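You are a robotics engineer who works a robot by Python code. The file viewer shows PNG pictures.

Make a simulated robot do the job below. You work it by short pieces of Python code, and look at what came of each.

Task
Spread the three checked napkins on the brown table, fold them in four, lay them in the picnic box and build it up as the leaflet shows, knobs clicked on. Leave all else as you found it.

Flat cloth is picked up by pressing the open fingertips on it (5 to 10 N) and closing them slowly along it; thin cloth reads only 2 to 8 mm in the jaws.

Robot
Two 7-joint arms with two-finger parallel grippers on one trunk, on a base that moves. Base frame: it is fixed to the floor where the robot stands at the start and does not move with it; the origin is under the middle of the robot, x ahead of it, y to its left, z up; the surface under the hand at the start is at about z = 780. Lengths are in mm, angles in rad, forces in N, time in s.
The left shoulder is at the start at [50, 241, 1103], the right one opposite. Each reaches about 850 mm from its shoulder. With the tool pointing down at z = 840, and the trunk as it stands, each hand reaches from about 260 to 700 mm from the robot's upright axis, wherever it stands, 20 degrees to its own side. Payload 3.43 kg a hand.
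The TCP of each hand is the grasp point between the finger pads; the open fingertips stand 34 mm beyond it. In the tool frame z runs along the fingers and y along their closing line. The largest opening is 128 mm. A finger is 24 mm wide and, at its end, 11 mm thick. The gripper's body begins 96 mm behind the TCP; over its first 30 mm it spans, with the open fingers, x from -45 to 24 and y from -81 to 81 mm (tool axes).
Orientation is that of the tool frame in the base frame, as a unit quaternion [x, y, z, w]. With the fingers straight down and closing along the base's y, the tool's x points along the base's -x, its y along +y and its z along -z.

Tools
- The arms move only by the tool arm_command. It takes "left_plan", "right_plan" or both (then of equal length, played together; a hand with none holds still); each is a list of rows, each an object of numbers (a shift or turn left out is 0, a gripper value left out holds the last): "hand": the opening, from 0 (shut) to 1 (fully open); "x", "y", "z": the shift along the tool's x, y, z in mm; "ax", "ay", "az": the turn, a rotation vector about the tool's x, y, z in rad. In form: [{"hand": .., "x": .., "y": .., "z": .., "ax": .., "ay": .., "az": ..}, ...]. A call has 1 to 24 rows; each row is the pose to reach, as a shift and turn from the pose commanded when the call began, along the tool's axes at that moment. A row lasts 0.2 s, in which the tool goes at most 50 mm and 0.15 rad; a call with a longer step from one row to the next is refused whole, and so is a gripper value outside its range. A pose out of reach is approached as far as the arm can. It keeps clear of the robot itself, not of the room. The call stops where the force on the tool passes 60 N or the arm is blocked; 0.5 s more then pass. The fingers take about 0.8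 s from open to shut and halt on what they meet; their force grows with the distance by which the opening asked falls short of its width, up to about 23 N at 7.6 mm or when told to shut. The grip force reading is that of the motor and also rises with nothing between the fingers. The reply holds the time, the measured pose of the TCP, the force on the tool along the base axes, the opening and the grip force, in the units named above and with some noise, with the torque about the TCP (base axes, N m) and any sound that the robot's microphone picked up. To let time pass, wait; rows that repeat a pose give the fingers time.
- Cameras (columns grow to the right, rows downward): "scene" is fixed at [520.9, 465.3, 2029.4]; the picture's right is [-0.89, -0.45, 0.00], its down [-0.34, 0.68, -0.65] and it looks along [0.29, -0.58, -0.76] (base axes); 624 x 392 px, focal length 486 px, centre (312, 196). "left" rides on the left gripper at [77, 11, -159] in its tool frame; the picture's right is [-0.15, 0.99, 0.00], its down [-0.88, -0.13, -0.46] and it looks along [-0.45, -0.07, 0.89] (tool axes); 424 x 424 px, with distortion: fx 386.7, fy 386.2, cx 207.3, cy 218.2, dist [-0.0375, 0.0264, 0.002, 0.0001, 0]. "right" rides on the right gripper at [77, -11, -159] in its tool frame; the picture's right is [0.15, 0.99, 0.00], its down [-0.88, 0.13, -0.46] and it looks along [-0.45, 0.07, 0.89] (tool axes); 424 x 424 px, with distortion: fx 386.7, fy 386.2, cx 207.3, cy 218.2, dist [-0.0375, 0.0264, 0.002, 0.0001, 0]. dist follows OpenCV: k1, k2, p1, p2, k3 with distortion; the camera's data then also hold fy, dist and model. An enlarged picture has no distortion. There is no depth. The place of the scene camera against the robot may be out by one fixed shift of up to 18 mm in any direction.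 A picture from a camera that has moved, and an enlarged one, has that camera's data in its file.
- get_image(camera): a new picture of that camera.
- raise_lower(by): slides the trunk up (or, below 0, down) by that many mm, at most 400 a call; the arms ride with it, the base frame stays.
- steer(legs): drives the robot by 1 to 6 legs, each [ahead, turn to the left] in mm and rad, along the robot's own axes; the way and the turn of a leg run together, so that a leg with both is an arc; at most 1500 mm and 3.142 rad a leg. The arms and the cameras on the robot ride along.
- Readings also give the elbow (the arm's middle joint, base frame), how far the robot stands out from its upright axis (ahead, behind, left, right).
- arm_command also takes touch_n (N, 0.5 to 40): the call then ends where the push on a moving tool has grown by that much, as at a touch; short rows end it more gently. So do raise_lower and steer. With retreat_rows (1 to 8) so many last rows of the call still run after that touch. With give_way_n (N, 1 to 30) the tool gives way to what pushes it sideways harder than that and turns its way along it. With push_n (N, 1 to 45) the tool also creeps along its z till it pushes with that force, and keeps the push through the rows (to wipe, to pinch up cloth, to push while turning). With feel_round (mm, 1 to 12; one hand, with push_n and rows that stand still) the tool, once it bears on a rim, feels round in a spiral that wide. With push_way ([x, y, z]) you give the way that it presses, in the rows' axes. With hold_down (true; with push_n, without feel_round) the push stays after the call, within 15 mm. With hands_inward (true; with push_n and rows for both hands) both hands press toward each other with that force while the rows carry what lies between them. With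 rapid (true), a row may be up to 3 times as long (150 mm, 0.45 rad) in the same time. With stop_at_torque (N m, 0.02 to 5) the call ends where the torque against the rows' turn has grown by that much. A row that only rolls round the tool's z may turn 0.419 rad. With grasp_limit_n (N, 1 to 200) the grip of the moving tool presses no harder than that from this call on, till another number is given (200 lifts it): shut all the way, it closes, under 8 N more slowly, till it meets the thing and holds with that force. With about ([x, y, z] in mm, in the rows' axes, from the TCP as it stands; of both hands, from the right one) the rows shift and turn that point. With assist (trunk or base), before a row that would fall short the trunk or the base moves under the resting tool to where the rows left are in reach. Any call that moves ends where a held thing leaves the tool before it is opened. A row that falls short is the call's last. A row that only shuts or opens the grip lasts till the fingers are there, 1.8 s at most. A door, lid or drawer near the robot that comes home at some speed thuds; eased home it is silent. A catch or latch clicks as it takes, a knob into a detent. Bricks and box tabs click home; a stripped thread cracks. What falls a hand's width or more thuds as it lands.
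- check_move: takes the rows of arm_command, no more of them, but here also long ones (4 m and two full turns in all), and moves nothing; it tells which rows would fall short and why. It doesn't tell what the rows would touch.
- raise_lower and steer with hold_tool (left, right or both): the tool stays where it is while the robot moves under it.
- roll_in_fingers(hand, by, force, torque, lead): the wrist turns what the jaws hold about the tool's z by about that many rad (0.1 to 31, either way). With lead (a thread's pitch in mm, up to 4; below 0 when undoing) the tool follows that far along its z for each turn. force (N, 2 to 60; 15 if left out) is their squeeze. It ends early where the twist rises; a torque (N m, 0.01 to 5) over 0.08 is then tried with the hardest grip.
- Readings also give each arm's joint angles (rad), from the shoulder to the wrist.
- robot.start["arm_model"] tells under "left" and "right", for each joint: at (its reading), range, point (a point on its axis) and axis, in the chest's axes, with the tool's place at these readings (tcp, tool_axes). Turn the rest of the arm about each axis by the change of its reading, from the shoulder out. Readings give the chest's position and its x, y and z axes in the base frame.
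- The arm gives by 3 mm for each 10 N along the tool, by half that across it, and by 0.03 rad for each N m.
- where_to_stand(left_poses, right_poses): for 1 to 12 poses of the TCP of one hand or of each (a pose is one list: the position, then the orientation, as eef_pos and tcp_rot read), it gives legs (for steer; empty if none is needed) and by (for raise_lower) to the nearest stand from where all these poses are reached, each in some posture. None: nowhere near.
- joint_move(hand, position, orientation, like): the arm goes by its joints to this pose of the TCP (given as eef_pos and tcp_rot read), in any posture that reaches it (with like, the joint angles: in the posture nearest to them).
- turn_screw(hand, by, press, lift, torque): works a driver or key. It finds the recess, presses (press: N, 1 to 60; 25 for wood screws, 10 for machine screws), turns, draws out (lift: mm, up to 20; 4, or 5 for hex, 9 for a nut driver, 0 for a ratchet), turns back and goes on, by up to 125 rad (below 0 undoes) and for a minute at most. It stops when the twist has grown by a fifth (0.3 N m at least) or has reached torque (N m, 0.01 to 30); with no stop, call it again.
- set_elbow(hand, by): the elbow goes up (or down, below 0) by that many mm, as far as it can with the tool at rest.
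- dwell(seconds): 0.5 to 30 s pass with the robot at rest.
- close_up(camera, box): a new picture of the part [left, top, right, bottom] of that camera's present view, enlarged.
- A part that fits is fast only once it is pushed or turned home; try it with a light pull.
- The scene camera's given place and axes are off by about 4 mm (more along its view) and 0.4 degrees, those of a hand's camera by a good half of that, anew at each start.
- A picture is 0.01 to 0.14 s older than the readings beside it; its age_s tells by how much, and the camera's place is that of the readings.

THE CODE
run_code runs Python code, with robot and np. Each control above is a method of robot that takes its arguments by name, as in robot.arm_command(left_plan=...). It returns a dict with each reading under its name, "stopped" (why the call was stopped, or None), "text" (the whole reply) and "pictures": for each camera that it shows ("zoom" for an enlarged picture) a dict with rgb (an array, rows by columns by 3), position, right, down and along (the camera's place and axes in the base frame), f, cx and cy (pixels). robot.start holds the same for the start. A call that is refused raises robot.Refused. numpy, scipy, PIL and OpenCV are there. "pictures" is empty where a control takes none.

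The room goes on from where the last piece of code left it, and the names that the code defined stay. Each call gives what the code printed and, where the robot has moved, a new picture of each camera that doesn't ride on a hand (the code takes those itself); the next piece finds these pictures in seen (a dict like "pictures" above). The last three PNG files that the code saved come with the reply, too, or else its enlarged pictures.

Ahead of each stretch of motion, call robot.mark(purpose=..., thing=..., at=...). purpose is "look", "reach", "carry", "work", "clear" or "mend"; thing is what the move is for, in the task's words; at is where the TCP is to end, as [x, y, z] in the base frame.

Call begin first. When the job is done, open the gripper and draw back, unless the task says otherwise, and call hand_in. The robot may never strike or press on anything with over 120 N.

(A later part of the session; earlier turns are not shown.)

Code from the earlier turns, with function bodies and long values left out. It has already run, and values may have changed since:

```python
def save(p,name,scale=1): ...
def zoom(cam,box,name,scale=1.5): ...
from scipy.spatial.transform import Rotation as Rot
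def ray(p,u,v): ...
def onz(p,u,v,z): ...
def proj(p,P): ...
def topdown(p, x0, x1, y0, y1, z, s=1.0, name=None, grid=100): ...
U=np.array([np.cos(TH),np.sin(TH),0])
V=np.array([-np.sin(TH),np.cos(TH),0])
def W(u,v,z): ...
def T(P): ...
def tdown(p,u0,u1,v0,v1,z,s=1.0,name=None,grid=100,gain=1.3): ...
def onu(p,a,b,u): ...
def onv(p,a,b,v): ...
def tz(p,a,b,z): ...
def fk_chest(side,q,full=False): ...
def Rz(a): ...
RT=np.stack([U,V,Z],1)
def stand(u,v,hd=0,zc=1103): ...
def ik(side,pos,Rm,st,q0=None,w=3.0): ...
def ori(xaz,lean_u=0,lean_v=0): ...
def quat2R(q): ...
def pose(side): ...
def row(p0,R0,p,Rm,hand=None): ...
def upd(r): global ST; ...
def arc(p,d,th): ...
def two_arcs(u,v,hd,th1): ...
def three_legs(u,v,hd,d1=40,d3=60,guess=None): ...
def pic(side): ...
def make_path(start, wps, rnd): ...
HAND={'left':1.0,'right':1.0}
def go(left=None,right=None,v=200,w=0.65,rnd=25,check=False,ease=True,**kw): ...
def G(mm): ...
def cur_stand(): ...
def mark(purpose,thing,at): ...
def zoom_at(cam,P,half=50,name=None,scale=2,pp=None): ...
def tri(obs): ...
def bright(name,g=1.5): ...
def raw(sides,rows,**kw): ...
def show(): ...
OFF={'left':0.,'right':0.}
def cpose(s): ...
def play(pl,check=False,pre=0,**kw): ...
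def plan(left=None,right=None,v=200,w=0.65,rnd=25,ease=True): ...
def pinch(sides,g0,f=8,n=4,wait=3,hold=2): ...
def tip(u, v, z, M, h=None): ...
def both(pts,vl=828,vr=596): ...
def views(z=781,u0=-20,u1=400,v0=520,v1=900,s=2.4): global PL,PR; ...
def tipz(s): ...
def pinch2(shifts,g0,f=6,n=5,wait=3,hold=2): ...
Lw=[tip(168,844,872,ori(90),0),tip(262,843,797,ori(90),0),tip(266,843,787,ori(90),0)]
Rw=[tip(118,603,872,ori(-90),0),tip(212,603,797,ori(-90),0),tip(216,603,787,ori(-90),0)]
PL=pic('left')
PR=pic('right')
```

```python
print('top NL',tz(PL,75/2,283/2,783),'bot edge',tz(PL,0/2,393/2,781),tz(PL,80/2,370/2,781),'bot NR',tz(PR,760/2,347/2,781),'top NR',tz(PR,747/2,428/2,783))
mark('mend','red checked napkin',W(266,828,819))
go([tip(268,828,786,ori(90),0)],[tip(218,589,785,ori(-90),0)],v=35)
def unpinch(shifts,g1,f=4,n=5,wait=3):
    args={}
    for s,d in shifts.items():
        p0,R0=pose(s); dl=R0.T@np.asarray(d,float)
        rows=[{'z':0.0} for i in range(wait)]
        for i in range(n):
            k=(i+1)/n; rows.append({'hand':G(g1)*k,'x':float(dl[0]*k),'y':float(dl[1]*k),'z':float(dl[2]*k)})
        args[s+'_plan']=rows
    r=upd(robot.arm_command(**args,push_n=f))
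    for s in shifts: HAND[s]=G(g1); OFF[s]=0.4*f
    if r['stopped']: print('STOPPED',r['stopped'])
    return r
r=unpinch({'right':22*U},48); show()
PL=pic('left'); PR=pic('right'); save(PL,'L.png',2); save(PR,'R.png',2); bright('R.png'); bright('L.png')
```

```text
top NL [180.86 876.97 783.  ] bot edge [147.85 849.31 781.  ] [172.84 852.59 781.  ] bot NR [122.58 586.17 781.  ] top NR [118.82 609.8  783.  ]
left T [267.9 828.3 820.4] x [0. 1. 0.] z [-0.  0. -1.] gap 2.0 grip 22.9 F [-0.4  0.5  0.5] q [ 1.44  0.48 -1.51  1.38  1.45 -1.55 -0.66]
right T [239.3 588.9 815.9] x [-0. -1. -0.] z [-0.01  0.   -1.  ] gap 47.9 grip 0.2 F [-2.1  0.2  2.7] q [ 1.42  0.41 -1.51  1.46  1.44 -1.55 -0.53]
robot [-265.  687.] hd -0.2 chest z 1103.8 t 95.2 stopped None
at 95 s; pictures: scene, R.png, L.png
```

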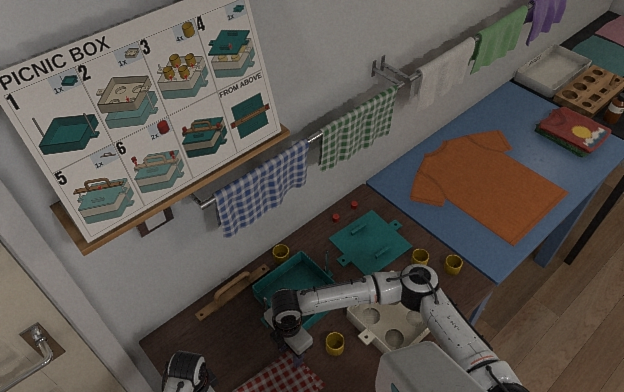

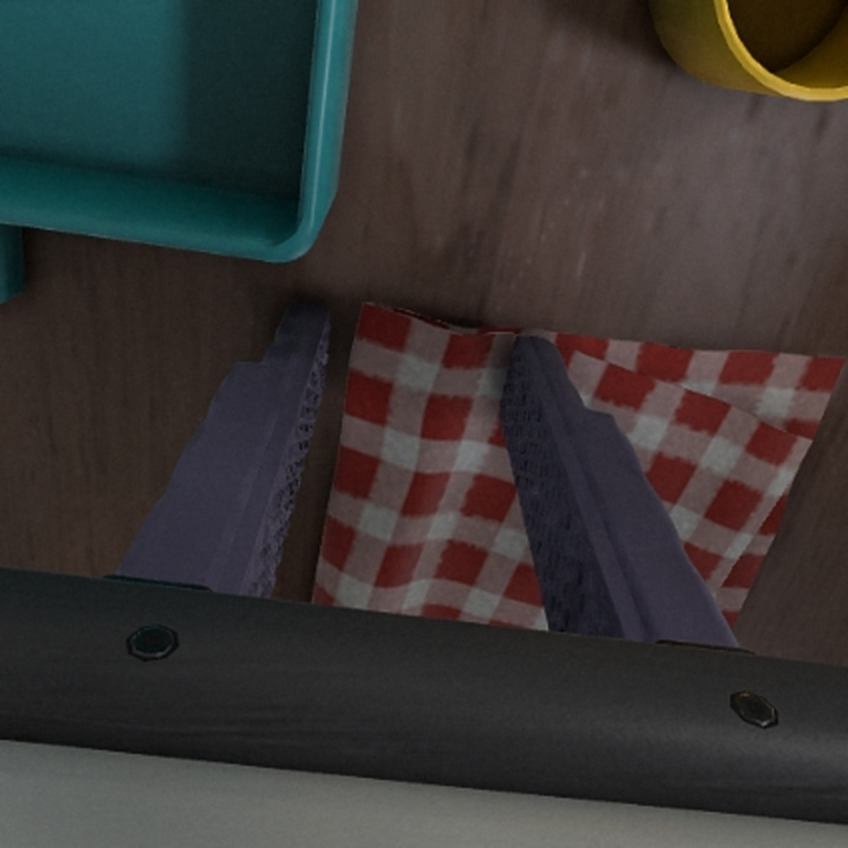

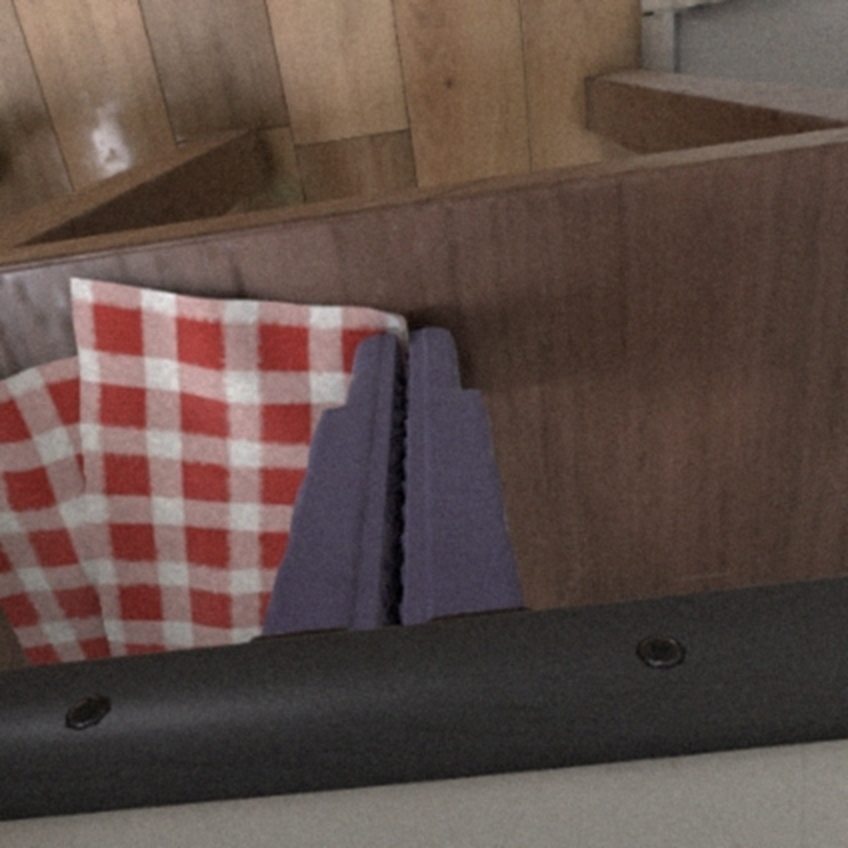

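```python
mark('mend','red checked napkin',W(195,850,900))
go([tip(268,828,787,ori(90),G(50)),tip(262,832,830,ori(90),G(60)),tip(200,850,870,ori(90),G(90))],
   [tip(239,589,790,ori(-90),G(48)),tip(235,595,835,ori(-90),G(70)),tip(195,600,915,ori(-90),1)],v=[20,90,130],rnd=8); show()
views(u0=60,u1=340,s=2.8,z=782)
```

```text
left T [200.2 850.5 903.7] x [ 0.  1. -0.] z [ 0. -0. -1.] gap 89.8 grip 0.0 F [-0.8 -1.6 -0.9] q [ 1.57  0.67 -1.44  1.74  1.59 -1.69 -0.49]
right T [194.4 599.9 948.5] x [-0. -1.  0.] z [ 0.01 -0.   -1.  ] gap 128.0 grip 0.0 F [-0.6  0.4 -1.1] q [ 1.63  0.44 -1.38  1.65  1.62 -1.78 -0.35]
robot [-265.  687.] hd -0.2 chest z 1101.1 t 97.7 stopped None
at 98 s; pictures: scene, a.png, b.png
```

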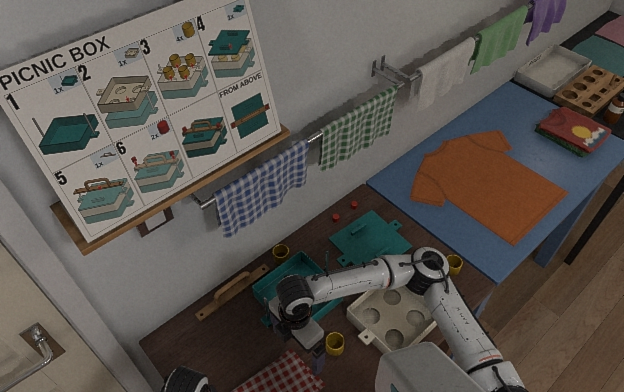

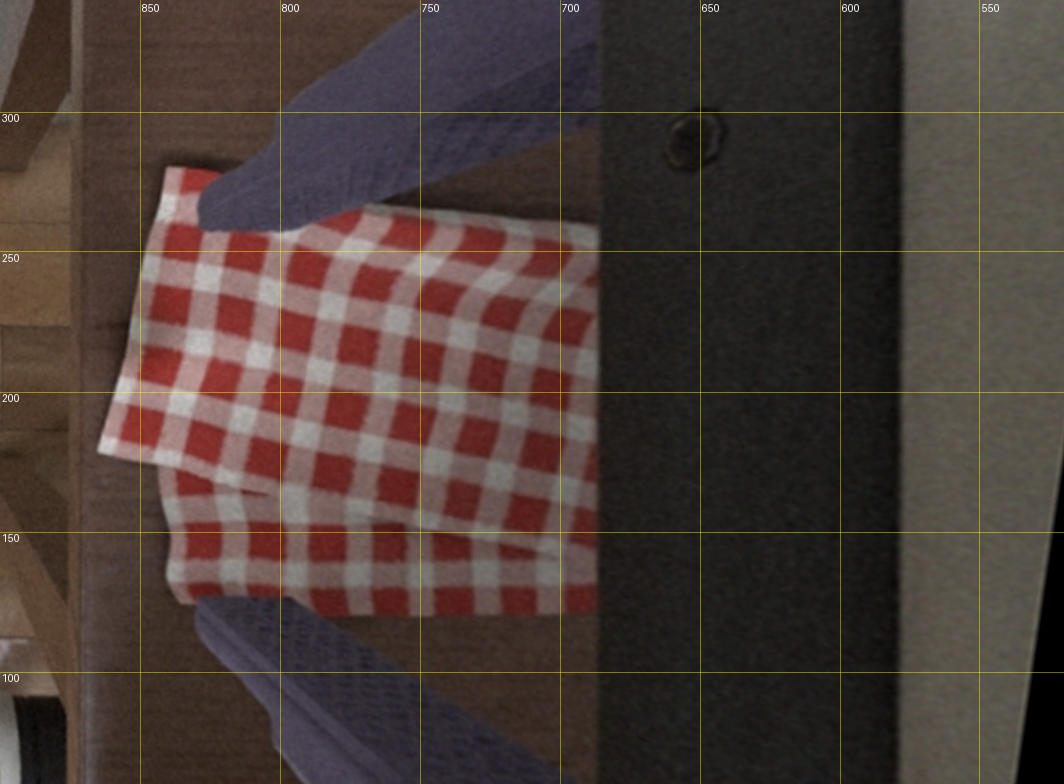

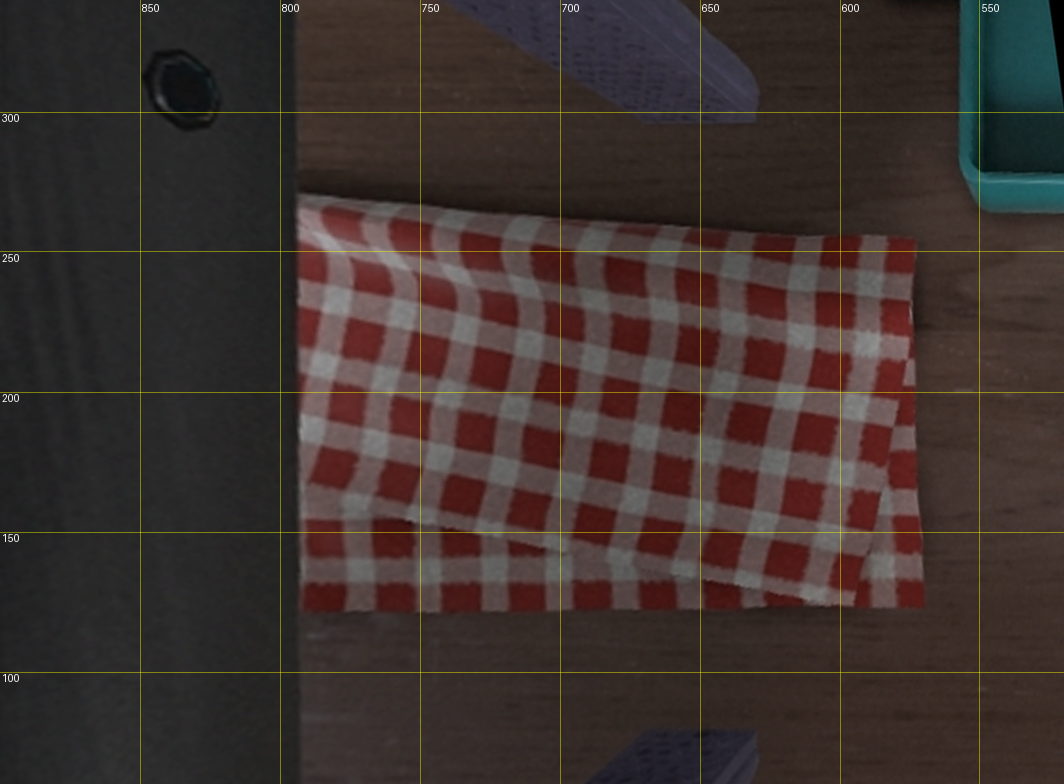

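```python
mark('mend','red checked napkin',W(187,866,816))
go([tip(187,866,815,ori(78),0),tip(187,866,785,ori(77),0)],v=[90,60]); show()
z0=tipz('left')
pl=plan([tip(150,860,z0,ori(85),0),tip(128,855,z0,ori(90),0)],v=45)
r=play(pl,pre=4,push_n=4.5); show()
PL=pic('left'); PR=pic('right'); save(PL,'L.png',2); bright('L.png'); tdown(PR,60,340,520,900,782,2.8,'b.png',50)
```

```text
left T [186.8 866.1 819. ] x [ 0.23  0.97 -0.  ] z [-0. -0. -1.] gap 0.0 grip 16.4 F [-0.5 -1.4  1.2] q [ 1.41  0.74 -1.51  1.81  1.45 -1.55 -0.73]
right T [194.5 599.8 948.1] x [-0. -1.  0.] z [ 0.01 -0.   -1.  ] gap 128.0 grip 0.1 F [-0.9  0.3 -1.1] q [ 1.62  0.44 -1.38  1.65  1.62 -1.78 -0.35]
robot [-265.  687.] hd -0.2 chest z 1101.1 t 99.7 stopped None
left T [129.8 854.6 815.4] x [-0.01  1.   -0.  ] z [ 0.01 -0.   -1.  ] gap 0.0 grip 16.8 F [ 4.2 -1.   6.6] q [ 1.37  0.79 -1.5   2.04  1.4  -1.56 -0.32]
right T [194.3 599.8 948.2] x [-0. -1.  0.] z [ 0.01 -0.   -1.  ] gap 128.0 grip 0.0 F [-0.8  0.4 -1. ] q [ 1.62  0.44 -1.38  1.65  1.62 -1.78 -0.35]
robot [-265.  687.] hd -0.2 chest z 1101.2 t 102.6 stopped None
at 103 s; pictures: scene, L.png, b.png
```

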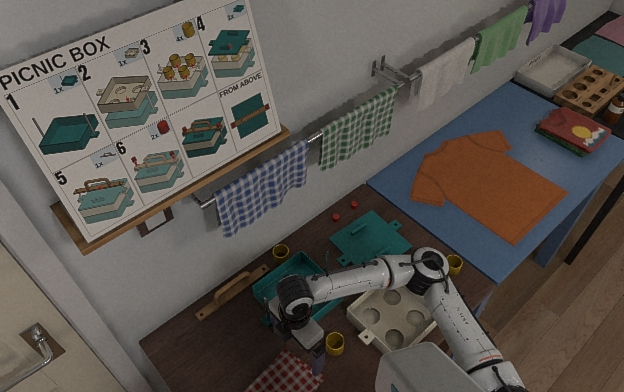

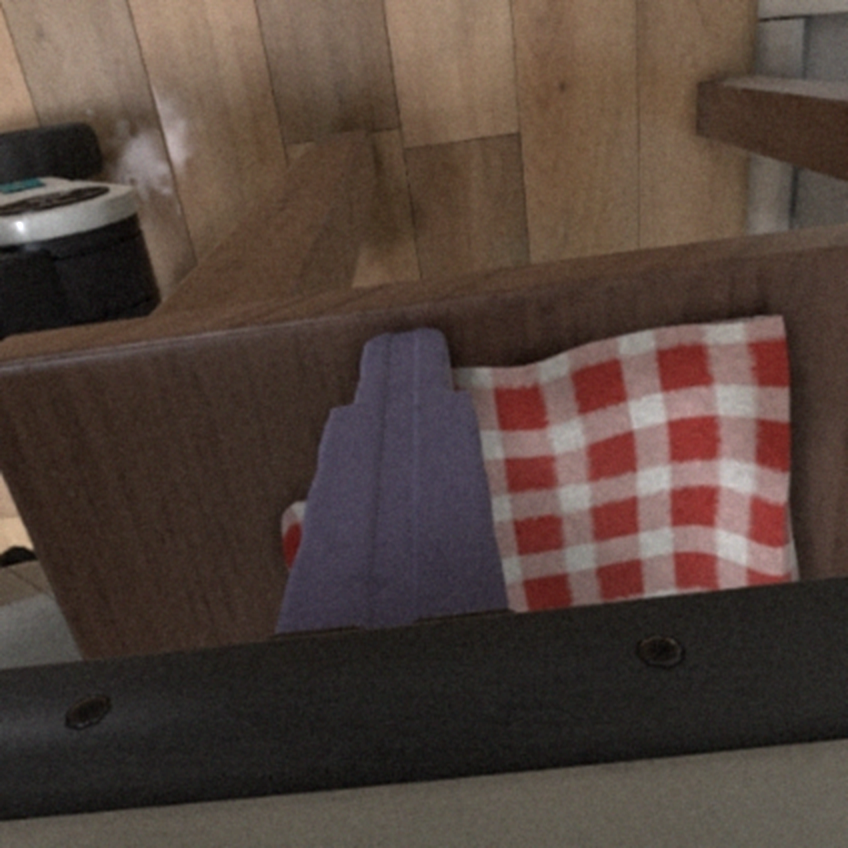

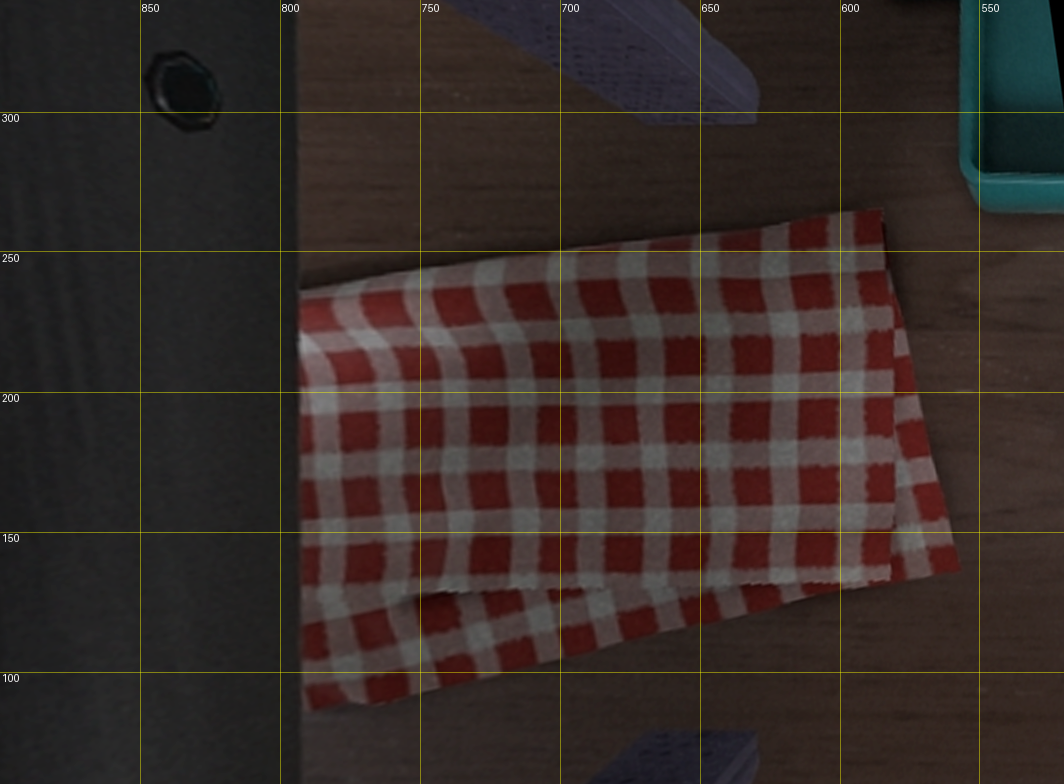

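```python
OFF['left']=2.5
mark('mend','red checked napkin',W(150,850,895))
go([tip(131,855,815,ori(90),0),tip(150,850,862,ori(90),G(110))],v=[70,90]); show()
PL=pic('left'); save(PL,'L.png',2); bright('L.png'); tdown(PL,40,280,700,900,782,4,'b.png',25)
```

```text
left T [148.7 849.8 895.5] x [0. 1. 0.] z [-0.01  0.   -1.  ] gap 110.0 grip 0.0 F [-0.8 -1.4  0.5] q [ 1.5   0.74 -1.4   1.95  1.58 -1.7  -0.36]
right T [194.3 599.9 947.8] x [-0.   -1.    0.01] z [ 0.01 -0.01 -1.  ] gap 128.0 grip 0.0 F [-0.6 -0.6 -0.2] q [ 1.62  0.44 -1.39  1.65  1.62 -1.77 -0.35]
robot [-265.  687.] hd -0.2 chest z 1106.4 t 104.5 stopped None
at 105 s; pictures: scene, L.png, b.png
```

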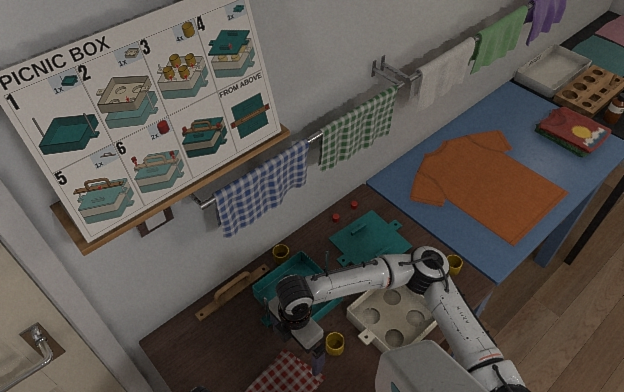

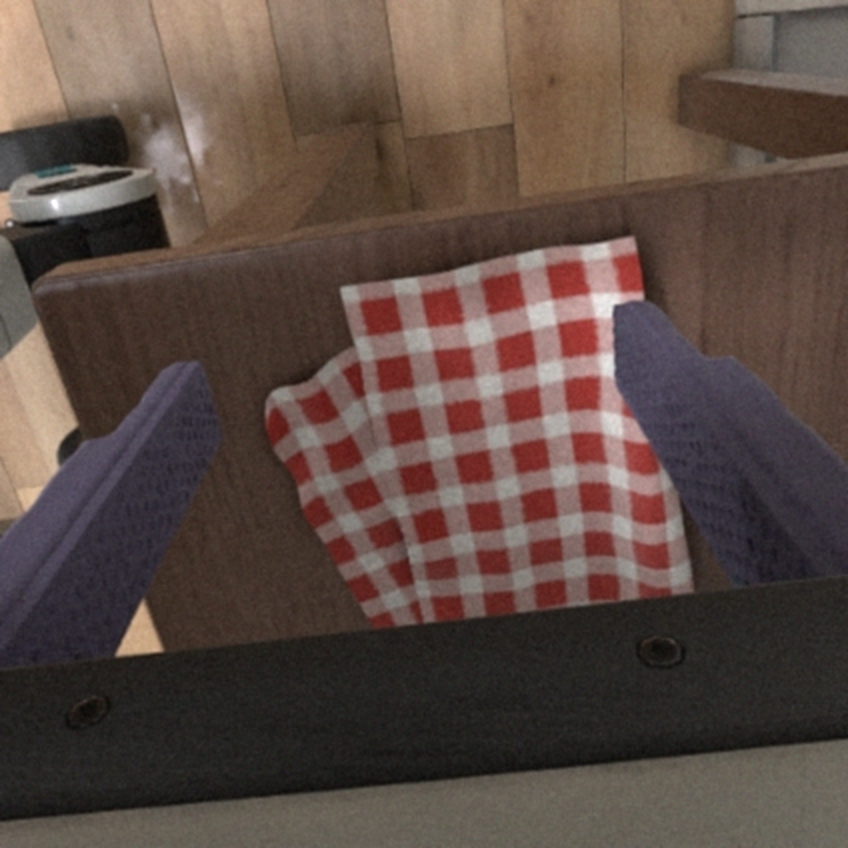

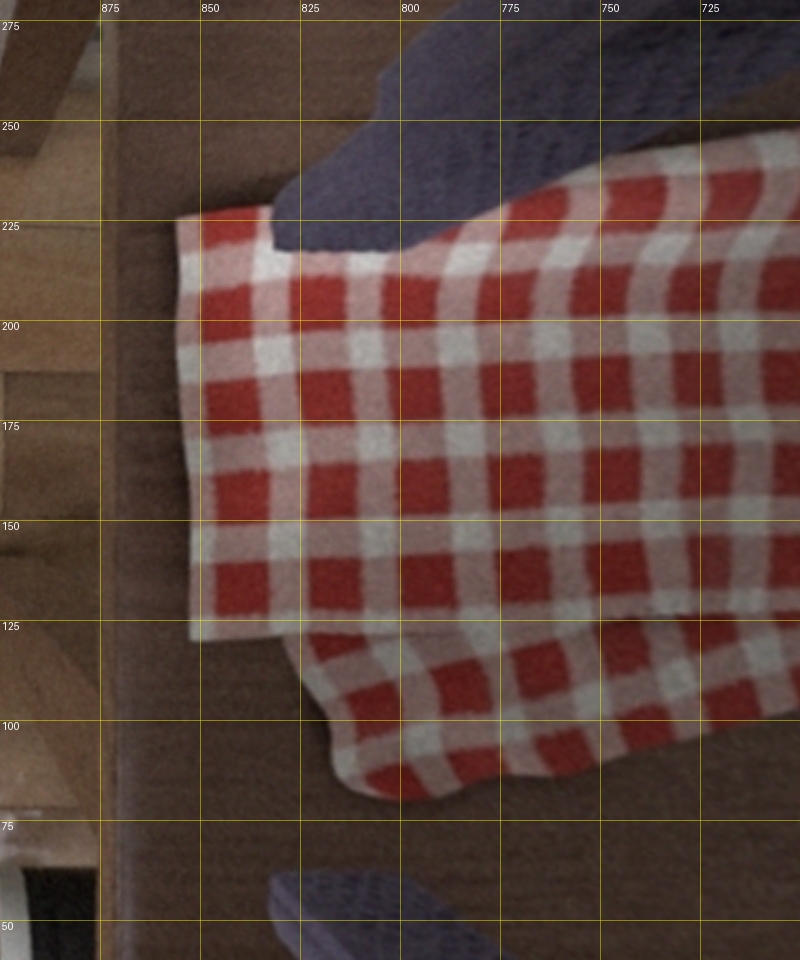

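```python
mark('mend','red checked napkin',W(161,856,816))
go([tip(143,856,815,ori(91),G(36)),tip(143,856,785,ori(91),G(36))],v=[80,60])
r=pinch2({'left':18*U},36,f=6,n=3,wait=3,hold=3); show()
PL=pic('left'); save(PL,'L.png',2); bright('L.png')
```

```text
left T [162.3 855.4 815.8] x [-0.02  1.    0.  ] z [ 0.01  0.   -1.  ] gap 1.4 grip 22.7 F [-0.7 -1.1  5.2] q [ 1.35  0.74 -1.48  1.9   1.4  -1.57 -0.39]
right T [194.2 599.7 948.2] x [-0. -1.  0.] z [ 0.01 -0.   -1.  ] gap 128.0 grip 0.1 F [-0.7 -0.3 -0.4] q [ 1.62  0.44 -1.39  1.65  1.62 -1.77 -0.35]
robot [-265.  687.] hd -0.2 chest z 1106.4 t 108.9 stopped None
at 109 s; pictures: scene, L.png
```

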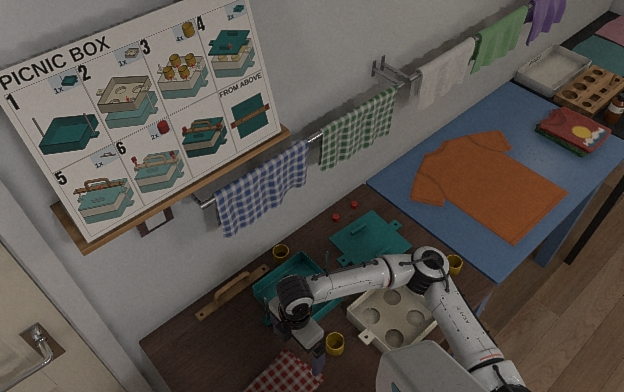

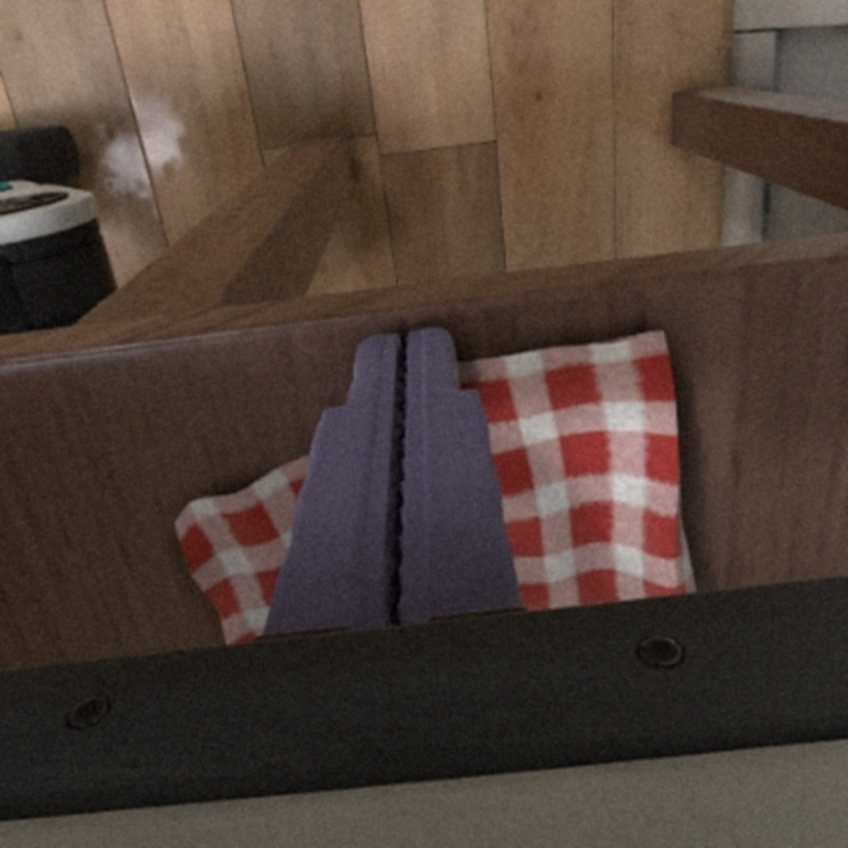

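```python
mark('mend','red checked napkin',W(114,830,826))
go([tip(166,855,805,ori(92),0),tip(188,850,852,ori(97),0),tip(186,847,872,ori(102),0),tip(150,839,856,ori(104),0),tip(122,831,818,ori(104),0),tip(115,829.5,798,ori(104),0)],v=[60,100,100,100,100,60],rnd=8); show()
PL=pic('left'); PR=pic('right'); save(PL,'L.png',2); bright('L.png'); tdown(PR,60,340,520,900,782,2.8,'b.png',50)
```

```text
left T [114.  830.5 831.5] x [-0.24  0.97  0.  ] z [-0.01 -0.   -1.  ] gap 1.3 grip 23.6 F [-0.8 -0.7  0.2] q [ 1.37  0.73 -1.47  2.07  1.43 -1.61  0.01]
right T [194.5 599.8 948.1] x [-0. -1.  0.] z [ 0.01 -0.   -1.  ] gap 128.0 grip 0.0 F [-0.3  0.5  0. ] q [ 1.62  0.44 -1.38  1.65  1.62 -1.78 -0.35]
robot [-265.  687.] hd -0.2 chest z 1103.6 t 112.2 stopped None
at 112 s; pictures: scene, L.png, b.png
```

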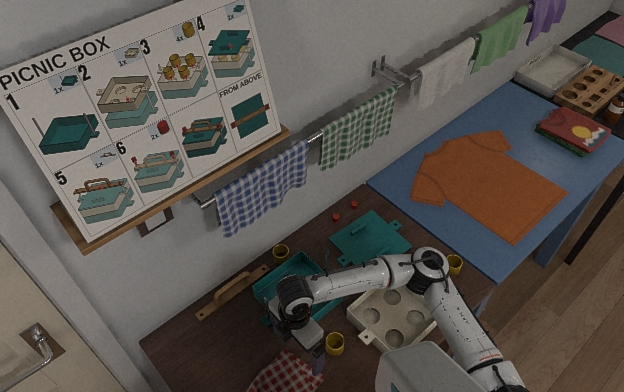

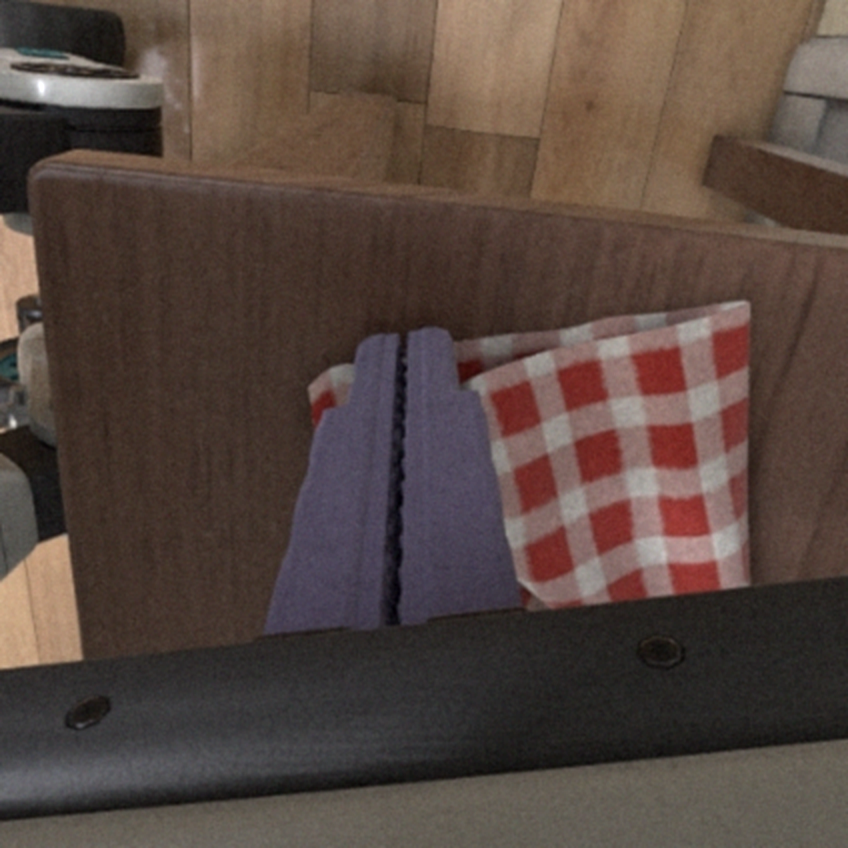

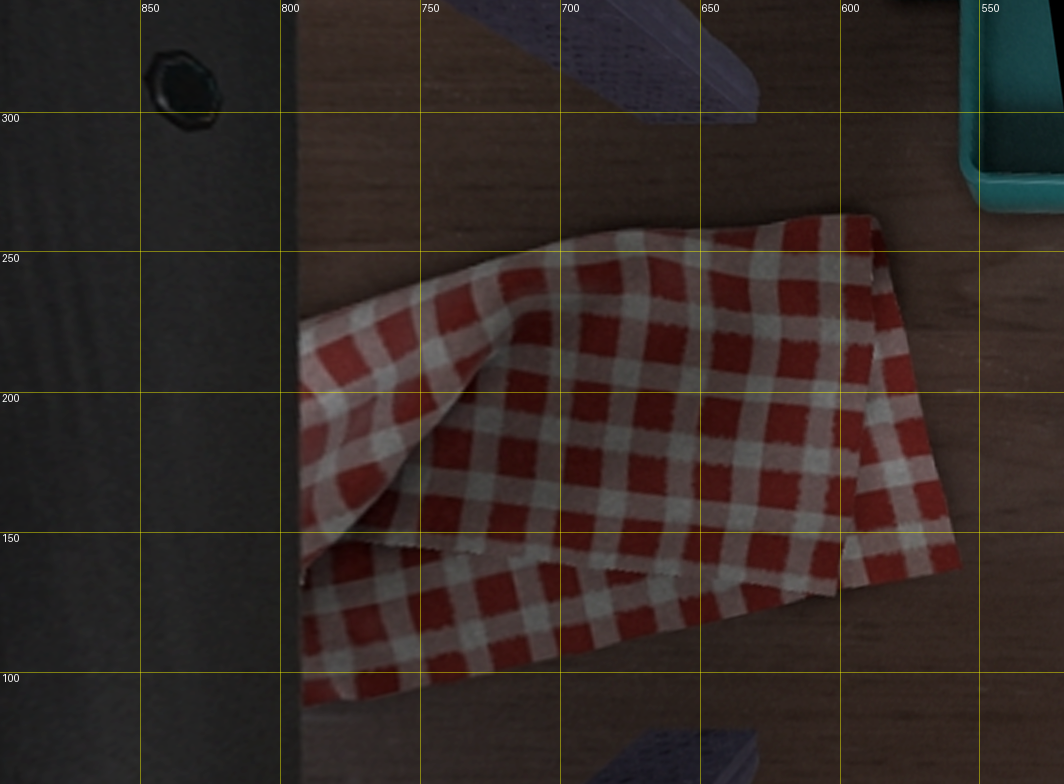

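```python
print(tz(PL,310/2,385/2,785),tz(PL,749/2,302/2,783))
mark('mend','red checked napkin',W(144,571,817))
go([tip(115,829.5,792,ori(104),0),tip(115,829.5,786,ori(104),0)],[tip(142,612,825,ori(-97),0),tip(139.5,613,786,ori(-97),0)],v=[150,70])
r=raw(['left'],[{'z':0.}]*4,push_n=8,hold_down=True)
z0=tipz('right')
pl=plan(None,[tip(143.8,571.3,z0,ori(-77),0)],v=35,w=0.3)
r=play(pl,pre=4,push_n=4); show()
PL=pic('left'); PR=pic('right'); save(PL,'L.png',2); bright('L.png'); save(PR,'R.png',2); bright('R.png')
z=zoom('scene',[200,320,360,392],'a.png',2)
```

```text
[ 84.59 816.27 785.  ] [204.9  853.26 783.  ]
left T [115.5 828.7 816.1] x [-0.24  0.97  0.  ] z [ 0.  0. -1.] gap 1.3 grip 23.3 F [-0.8 -1.   7.8] q [ 1.34  0.72 -1.49  2.06  1.38 -1.59  0.02]
right T [144.  572.5 816.1] x [ 0.22 -0.97 -0.  ] z [-0.  0. -1.] gap 0.0 grip 18.1 F [-0.7  3.3  4.2] q [ 1.4   0.6  -1.54  1.91  1.42 -1.56 -0.49]
robot [-265.  687.] hd -0.2 chest z 1104.2 t 118.2 stopped None
at 118 s; pictures: scene, L.png, R.png, a.png
```

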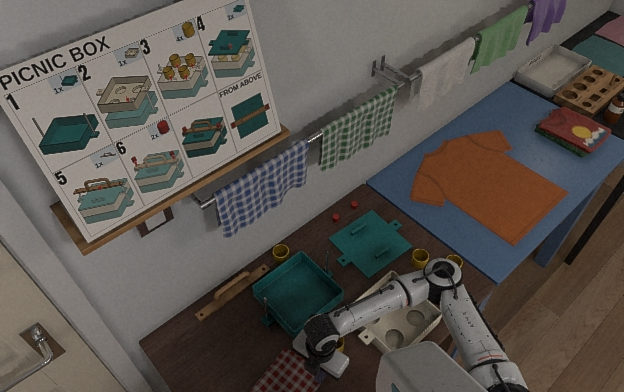

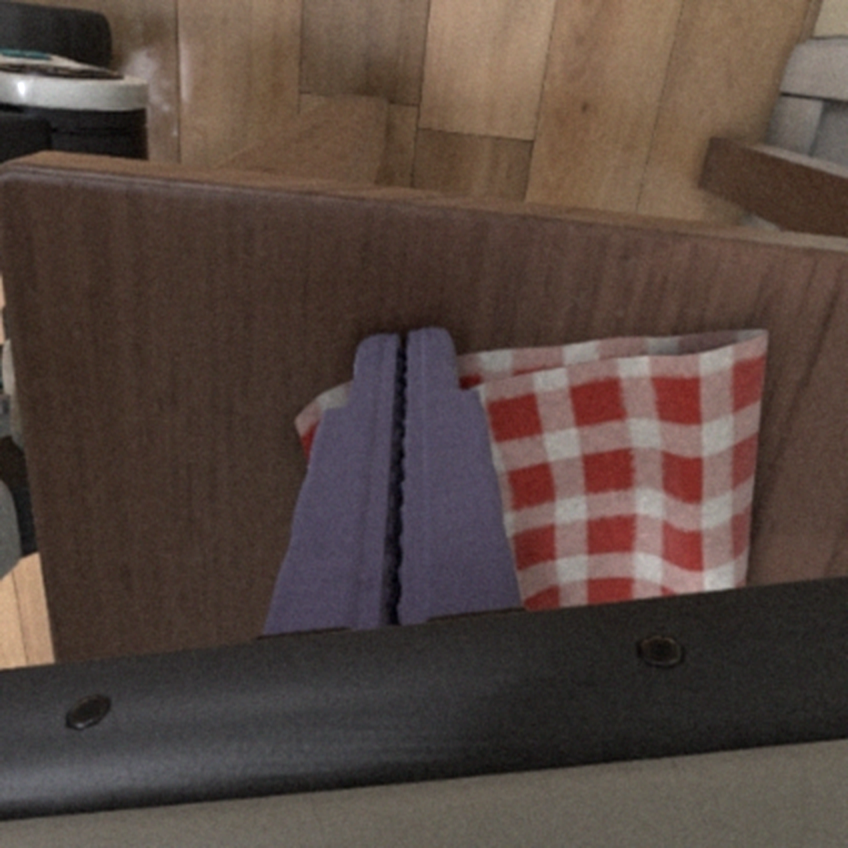

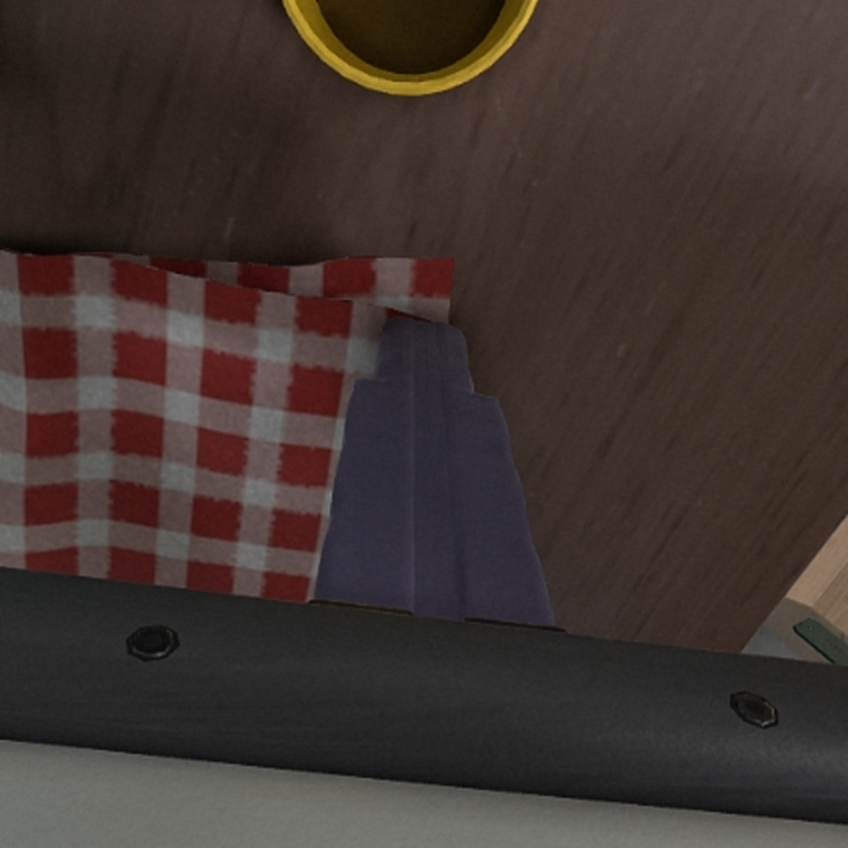

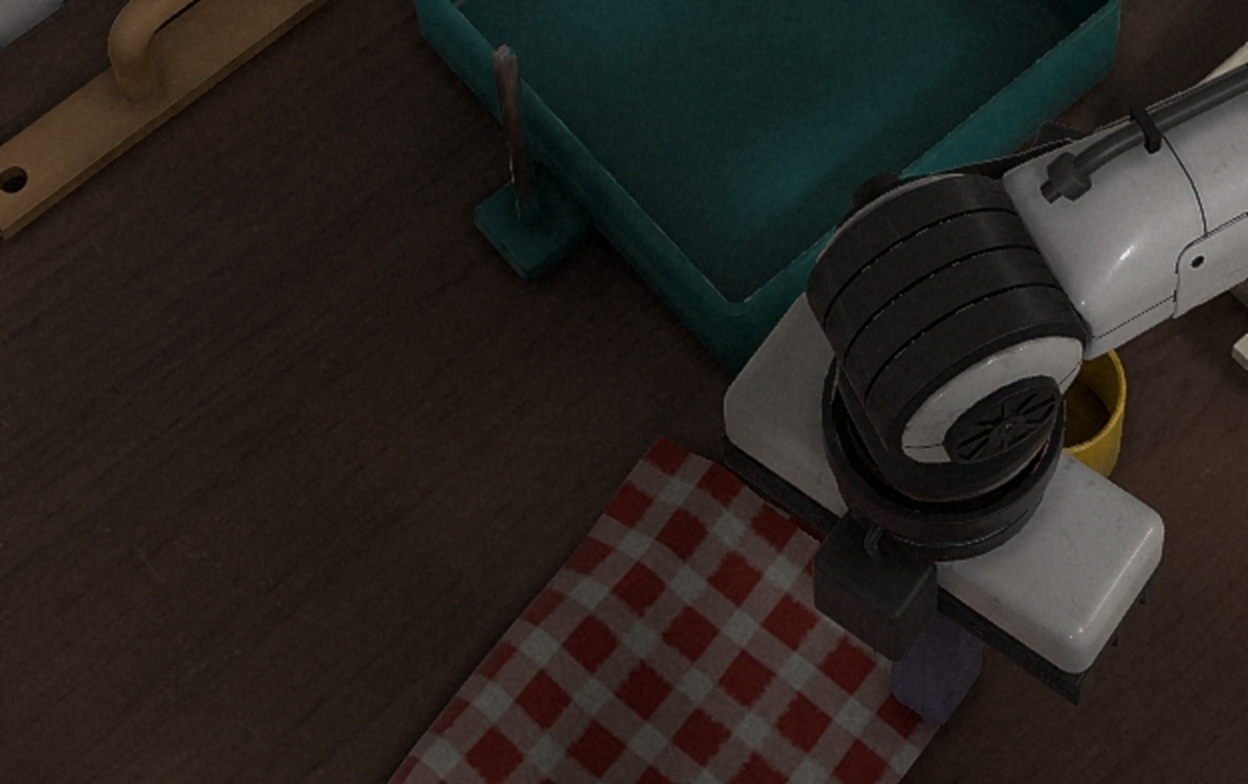

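```python
print(tz(PR,453/2,258/2,781))
OFF['right']=1.6
mark('clear','red checked napkin',W(185,640,940))
go(None,[tip(145,573,815,ori(-77),0),tip(190,600,905,ori(-80),1)],v=[70,130])
d=np.cos(np.radians(14))*U+np.sin(np.radians(14))*V
r=unpinch({'left':-19*d},40,f=3.5,wait=1)
p,_=pose('left'); t=T(p)
mark('clear','red checked napkin',W(140,815,940))
go([tip(t[0],t[1],815,ori(104),G(40)),tip(140,815,905,ori(104),1)],v=[70,130]); show()
views(u0=40,u1=320,s=2.8,z=782)
```

```text
[144.96 542.08 781.  ]
left T [139.9 815.  939.6] x [-0.24  0.97 -0.  ] z [-0.01 -0.   -1.  ] gap 128.0 grip 0.1 F [-1.1 -1.7  0.5] q [ 1.55  0.62 -1.31  1.93  1.65 -1.8  -0.01]
right T [190.4 598.8 938.6] x [ 0.18 -0.98  0.  ] z [-0. -0. -1.] gap 127.9 grip 0.2 F [-1.9 -0.2 -0.8] q [ 1.61  0.44 -1.41  1.66  1.63 -1.75 -0.53]
robot [-265.  687.] hd -0.2 chest z 1104.2 t 123.8 stopped None
at 124 s; pictures: scene, a.png, b.png
```

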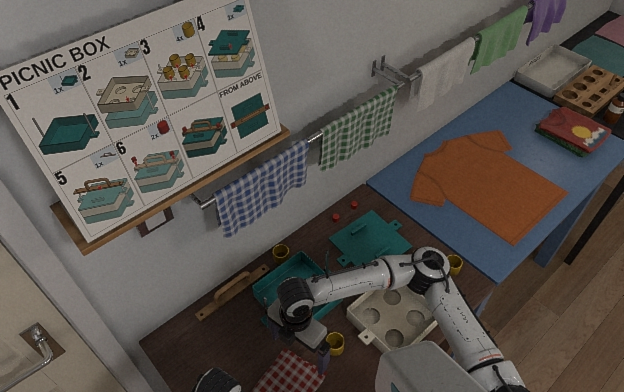

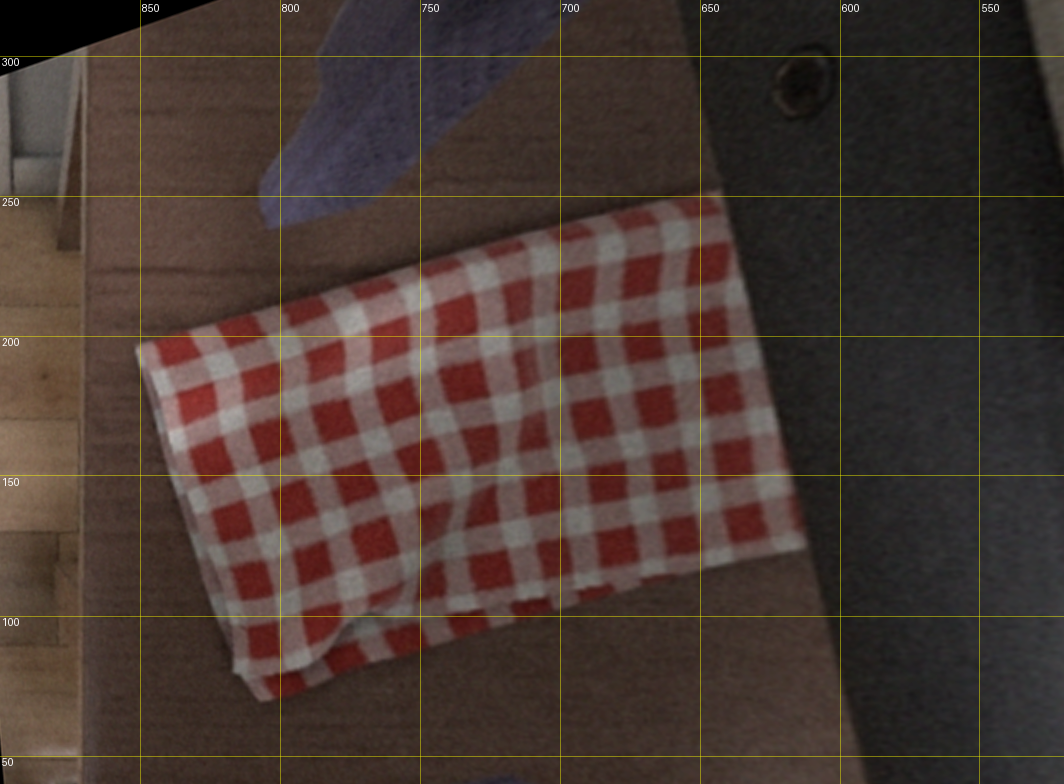

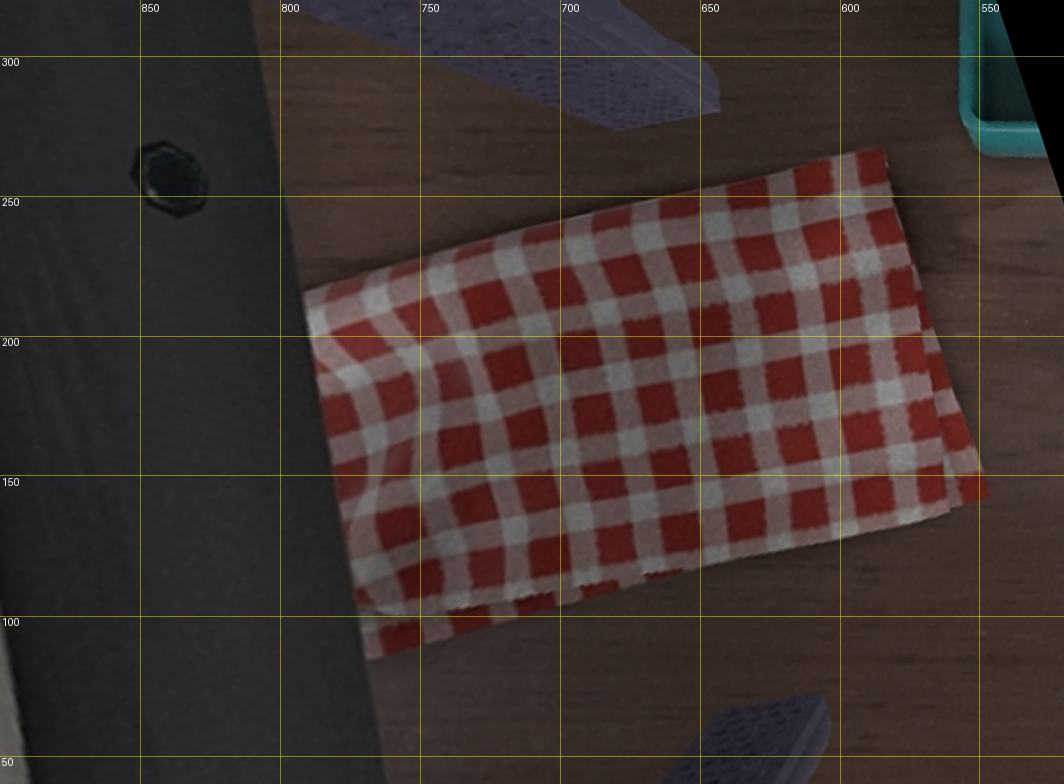

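```python
save(PL,'L.png',2); save(PR,'R.png',2); bright('L.png'); bright('R.png')
def ori2(xaz,tilt_x=0,lean_y=0):
    """tool down with x at azimuth; tilt_x>0: body leans toward +x (fingers point to -x); lean_y>0: fingers point toward azimuth xaz-90"""
    a=np.radians(xaz); x=np.array([np.cos(a),np.sin(a),0]); z=np.array([0,0,-1.]); y=np.cross(z,x); M=np.stack([x,y,z],1)
    M=Rot.from_rotvec(x*np.radians(lean_y)*(-1)).as_matrix()@Rot.from_rotvec(-y*np.radians(tilt_x)).as_matrix()@M
    return RT@M
print((RT.T@ori2(90,10,0))[:,2],(RT.T@ori2(90,0,10))[:,2],(RT.T@ori2(-90,10,0))[:,2])
def pair(u,v,z,az,half,tilt,lean=0,h=None):
    # az: direction from right hand to left hand; lean>0: fingers point toward az-90
    e=np.array([np.cos(np.radians(az)),np.sin(np.radians(az))])
    return tip(u+half*e[0],v+half*e[1],z,ori2(az,tilt,lean),h), tip(u-half*e[0],v-half*e[1],z,ori2(az+180,tilt,-lean),h)
def pairs(lst):
    ps=[pair(*a) for a in lst]; return [p[0] for p in ps],[p[1] for p in ps]
def chk(Lw,Rw):
    args={}
    for s,wps in(('left',Lw),('right',Rw)):
        if wps:
            p0,R0=cpose(s); args[s+'_plan']=[row(p0,R0,p,Rm,h) for p,Rm,h in wps]
    return robot.check_move(**args)['text'][:500]
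for tilt in (0,4,8,12):
    Lw,Rw=pairs([(171,700,880,50,110,tilt,0,G(44)),(171,700,840,15,54,tilt,0,G(44)),(171,700,785,15,54,tilt,0,G(44))]); print(tilt,chk(Lw,Rw))
```

```text
[-0.   -0.17 -0.98] [ 0.17 -0.   -0.98] [-0.    0.17 -0.98]
0 every row is in reach
4 every row is in reach
8 every row is in reach
12 every row is in reach
at 124 s; pictures: scene, L.png, R.png
```

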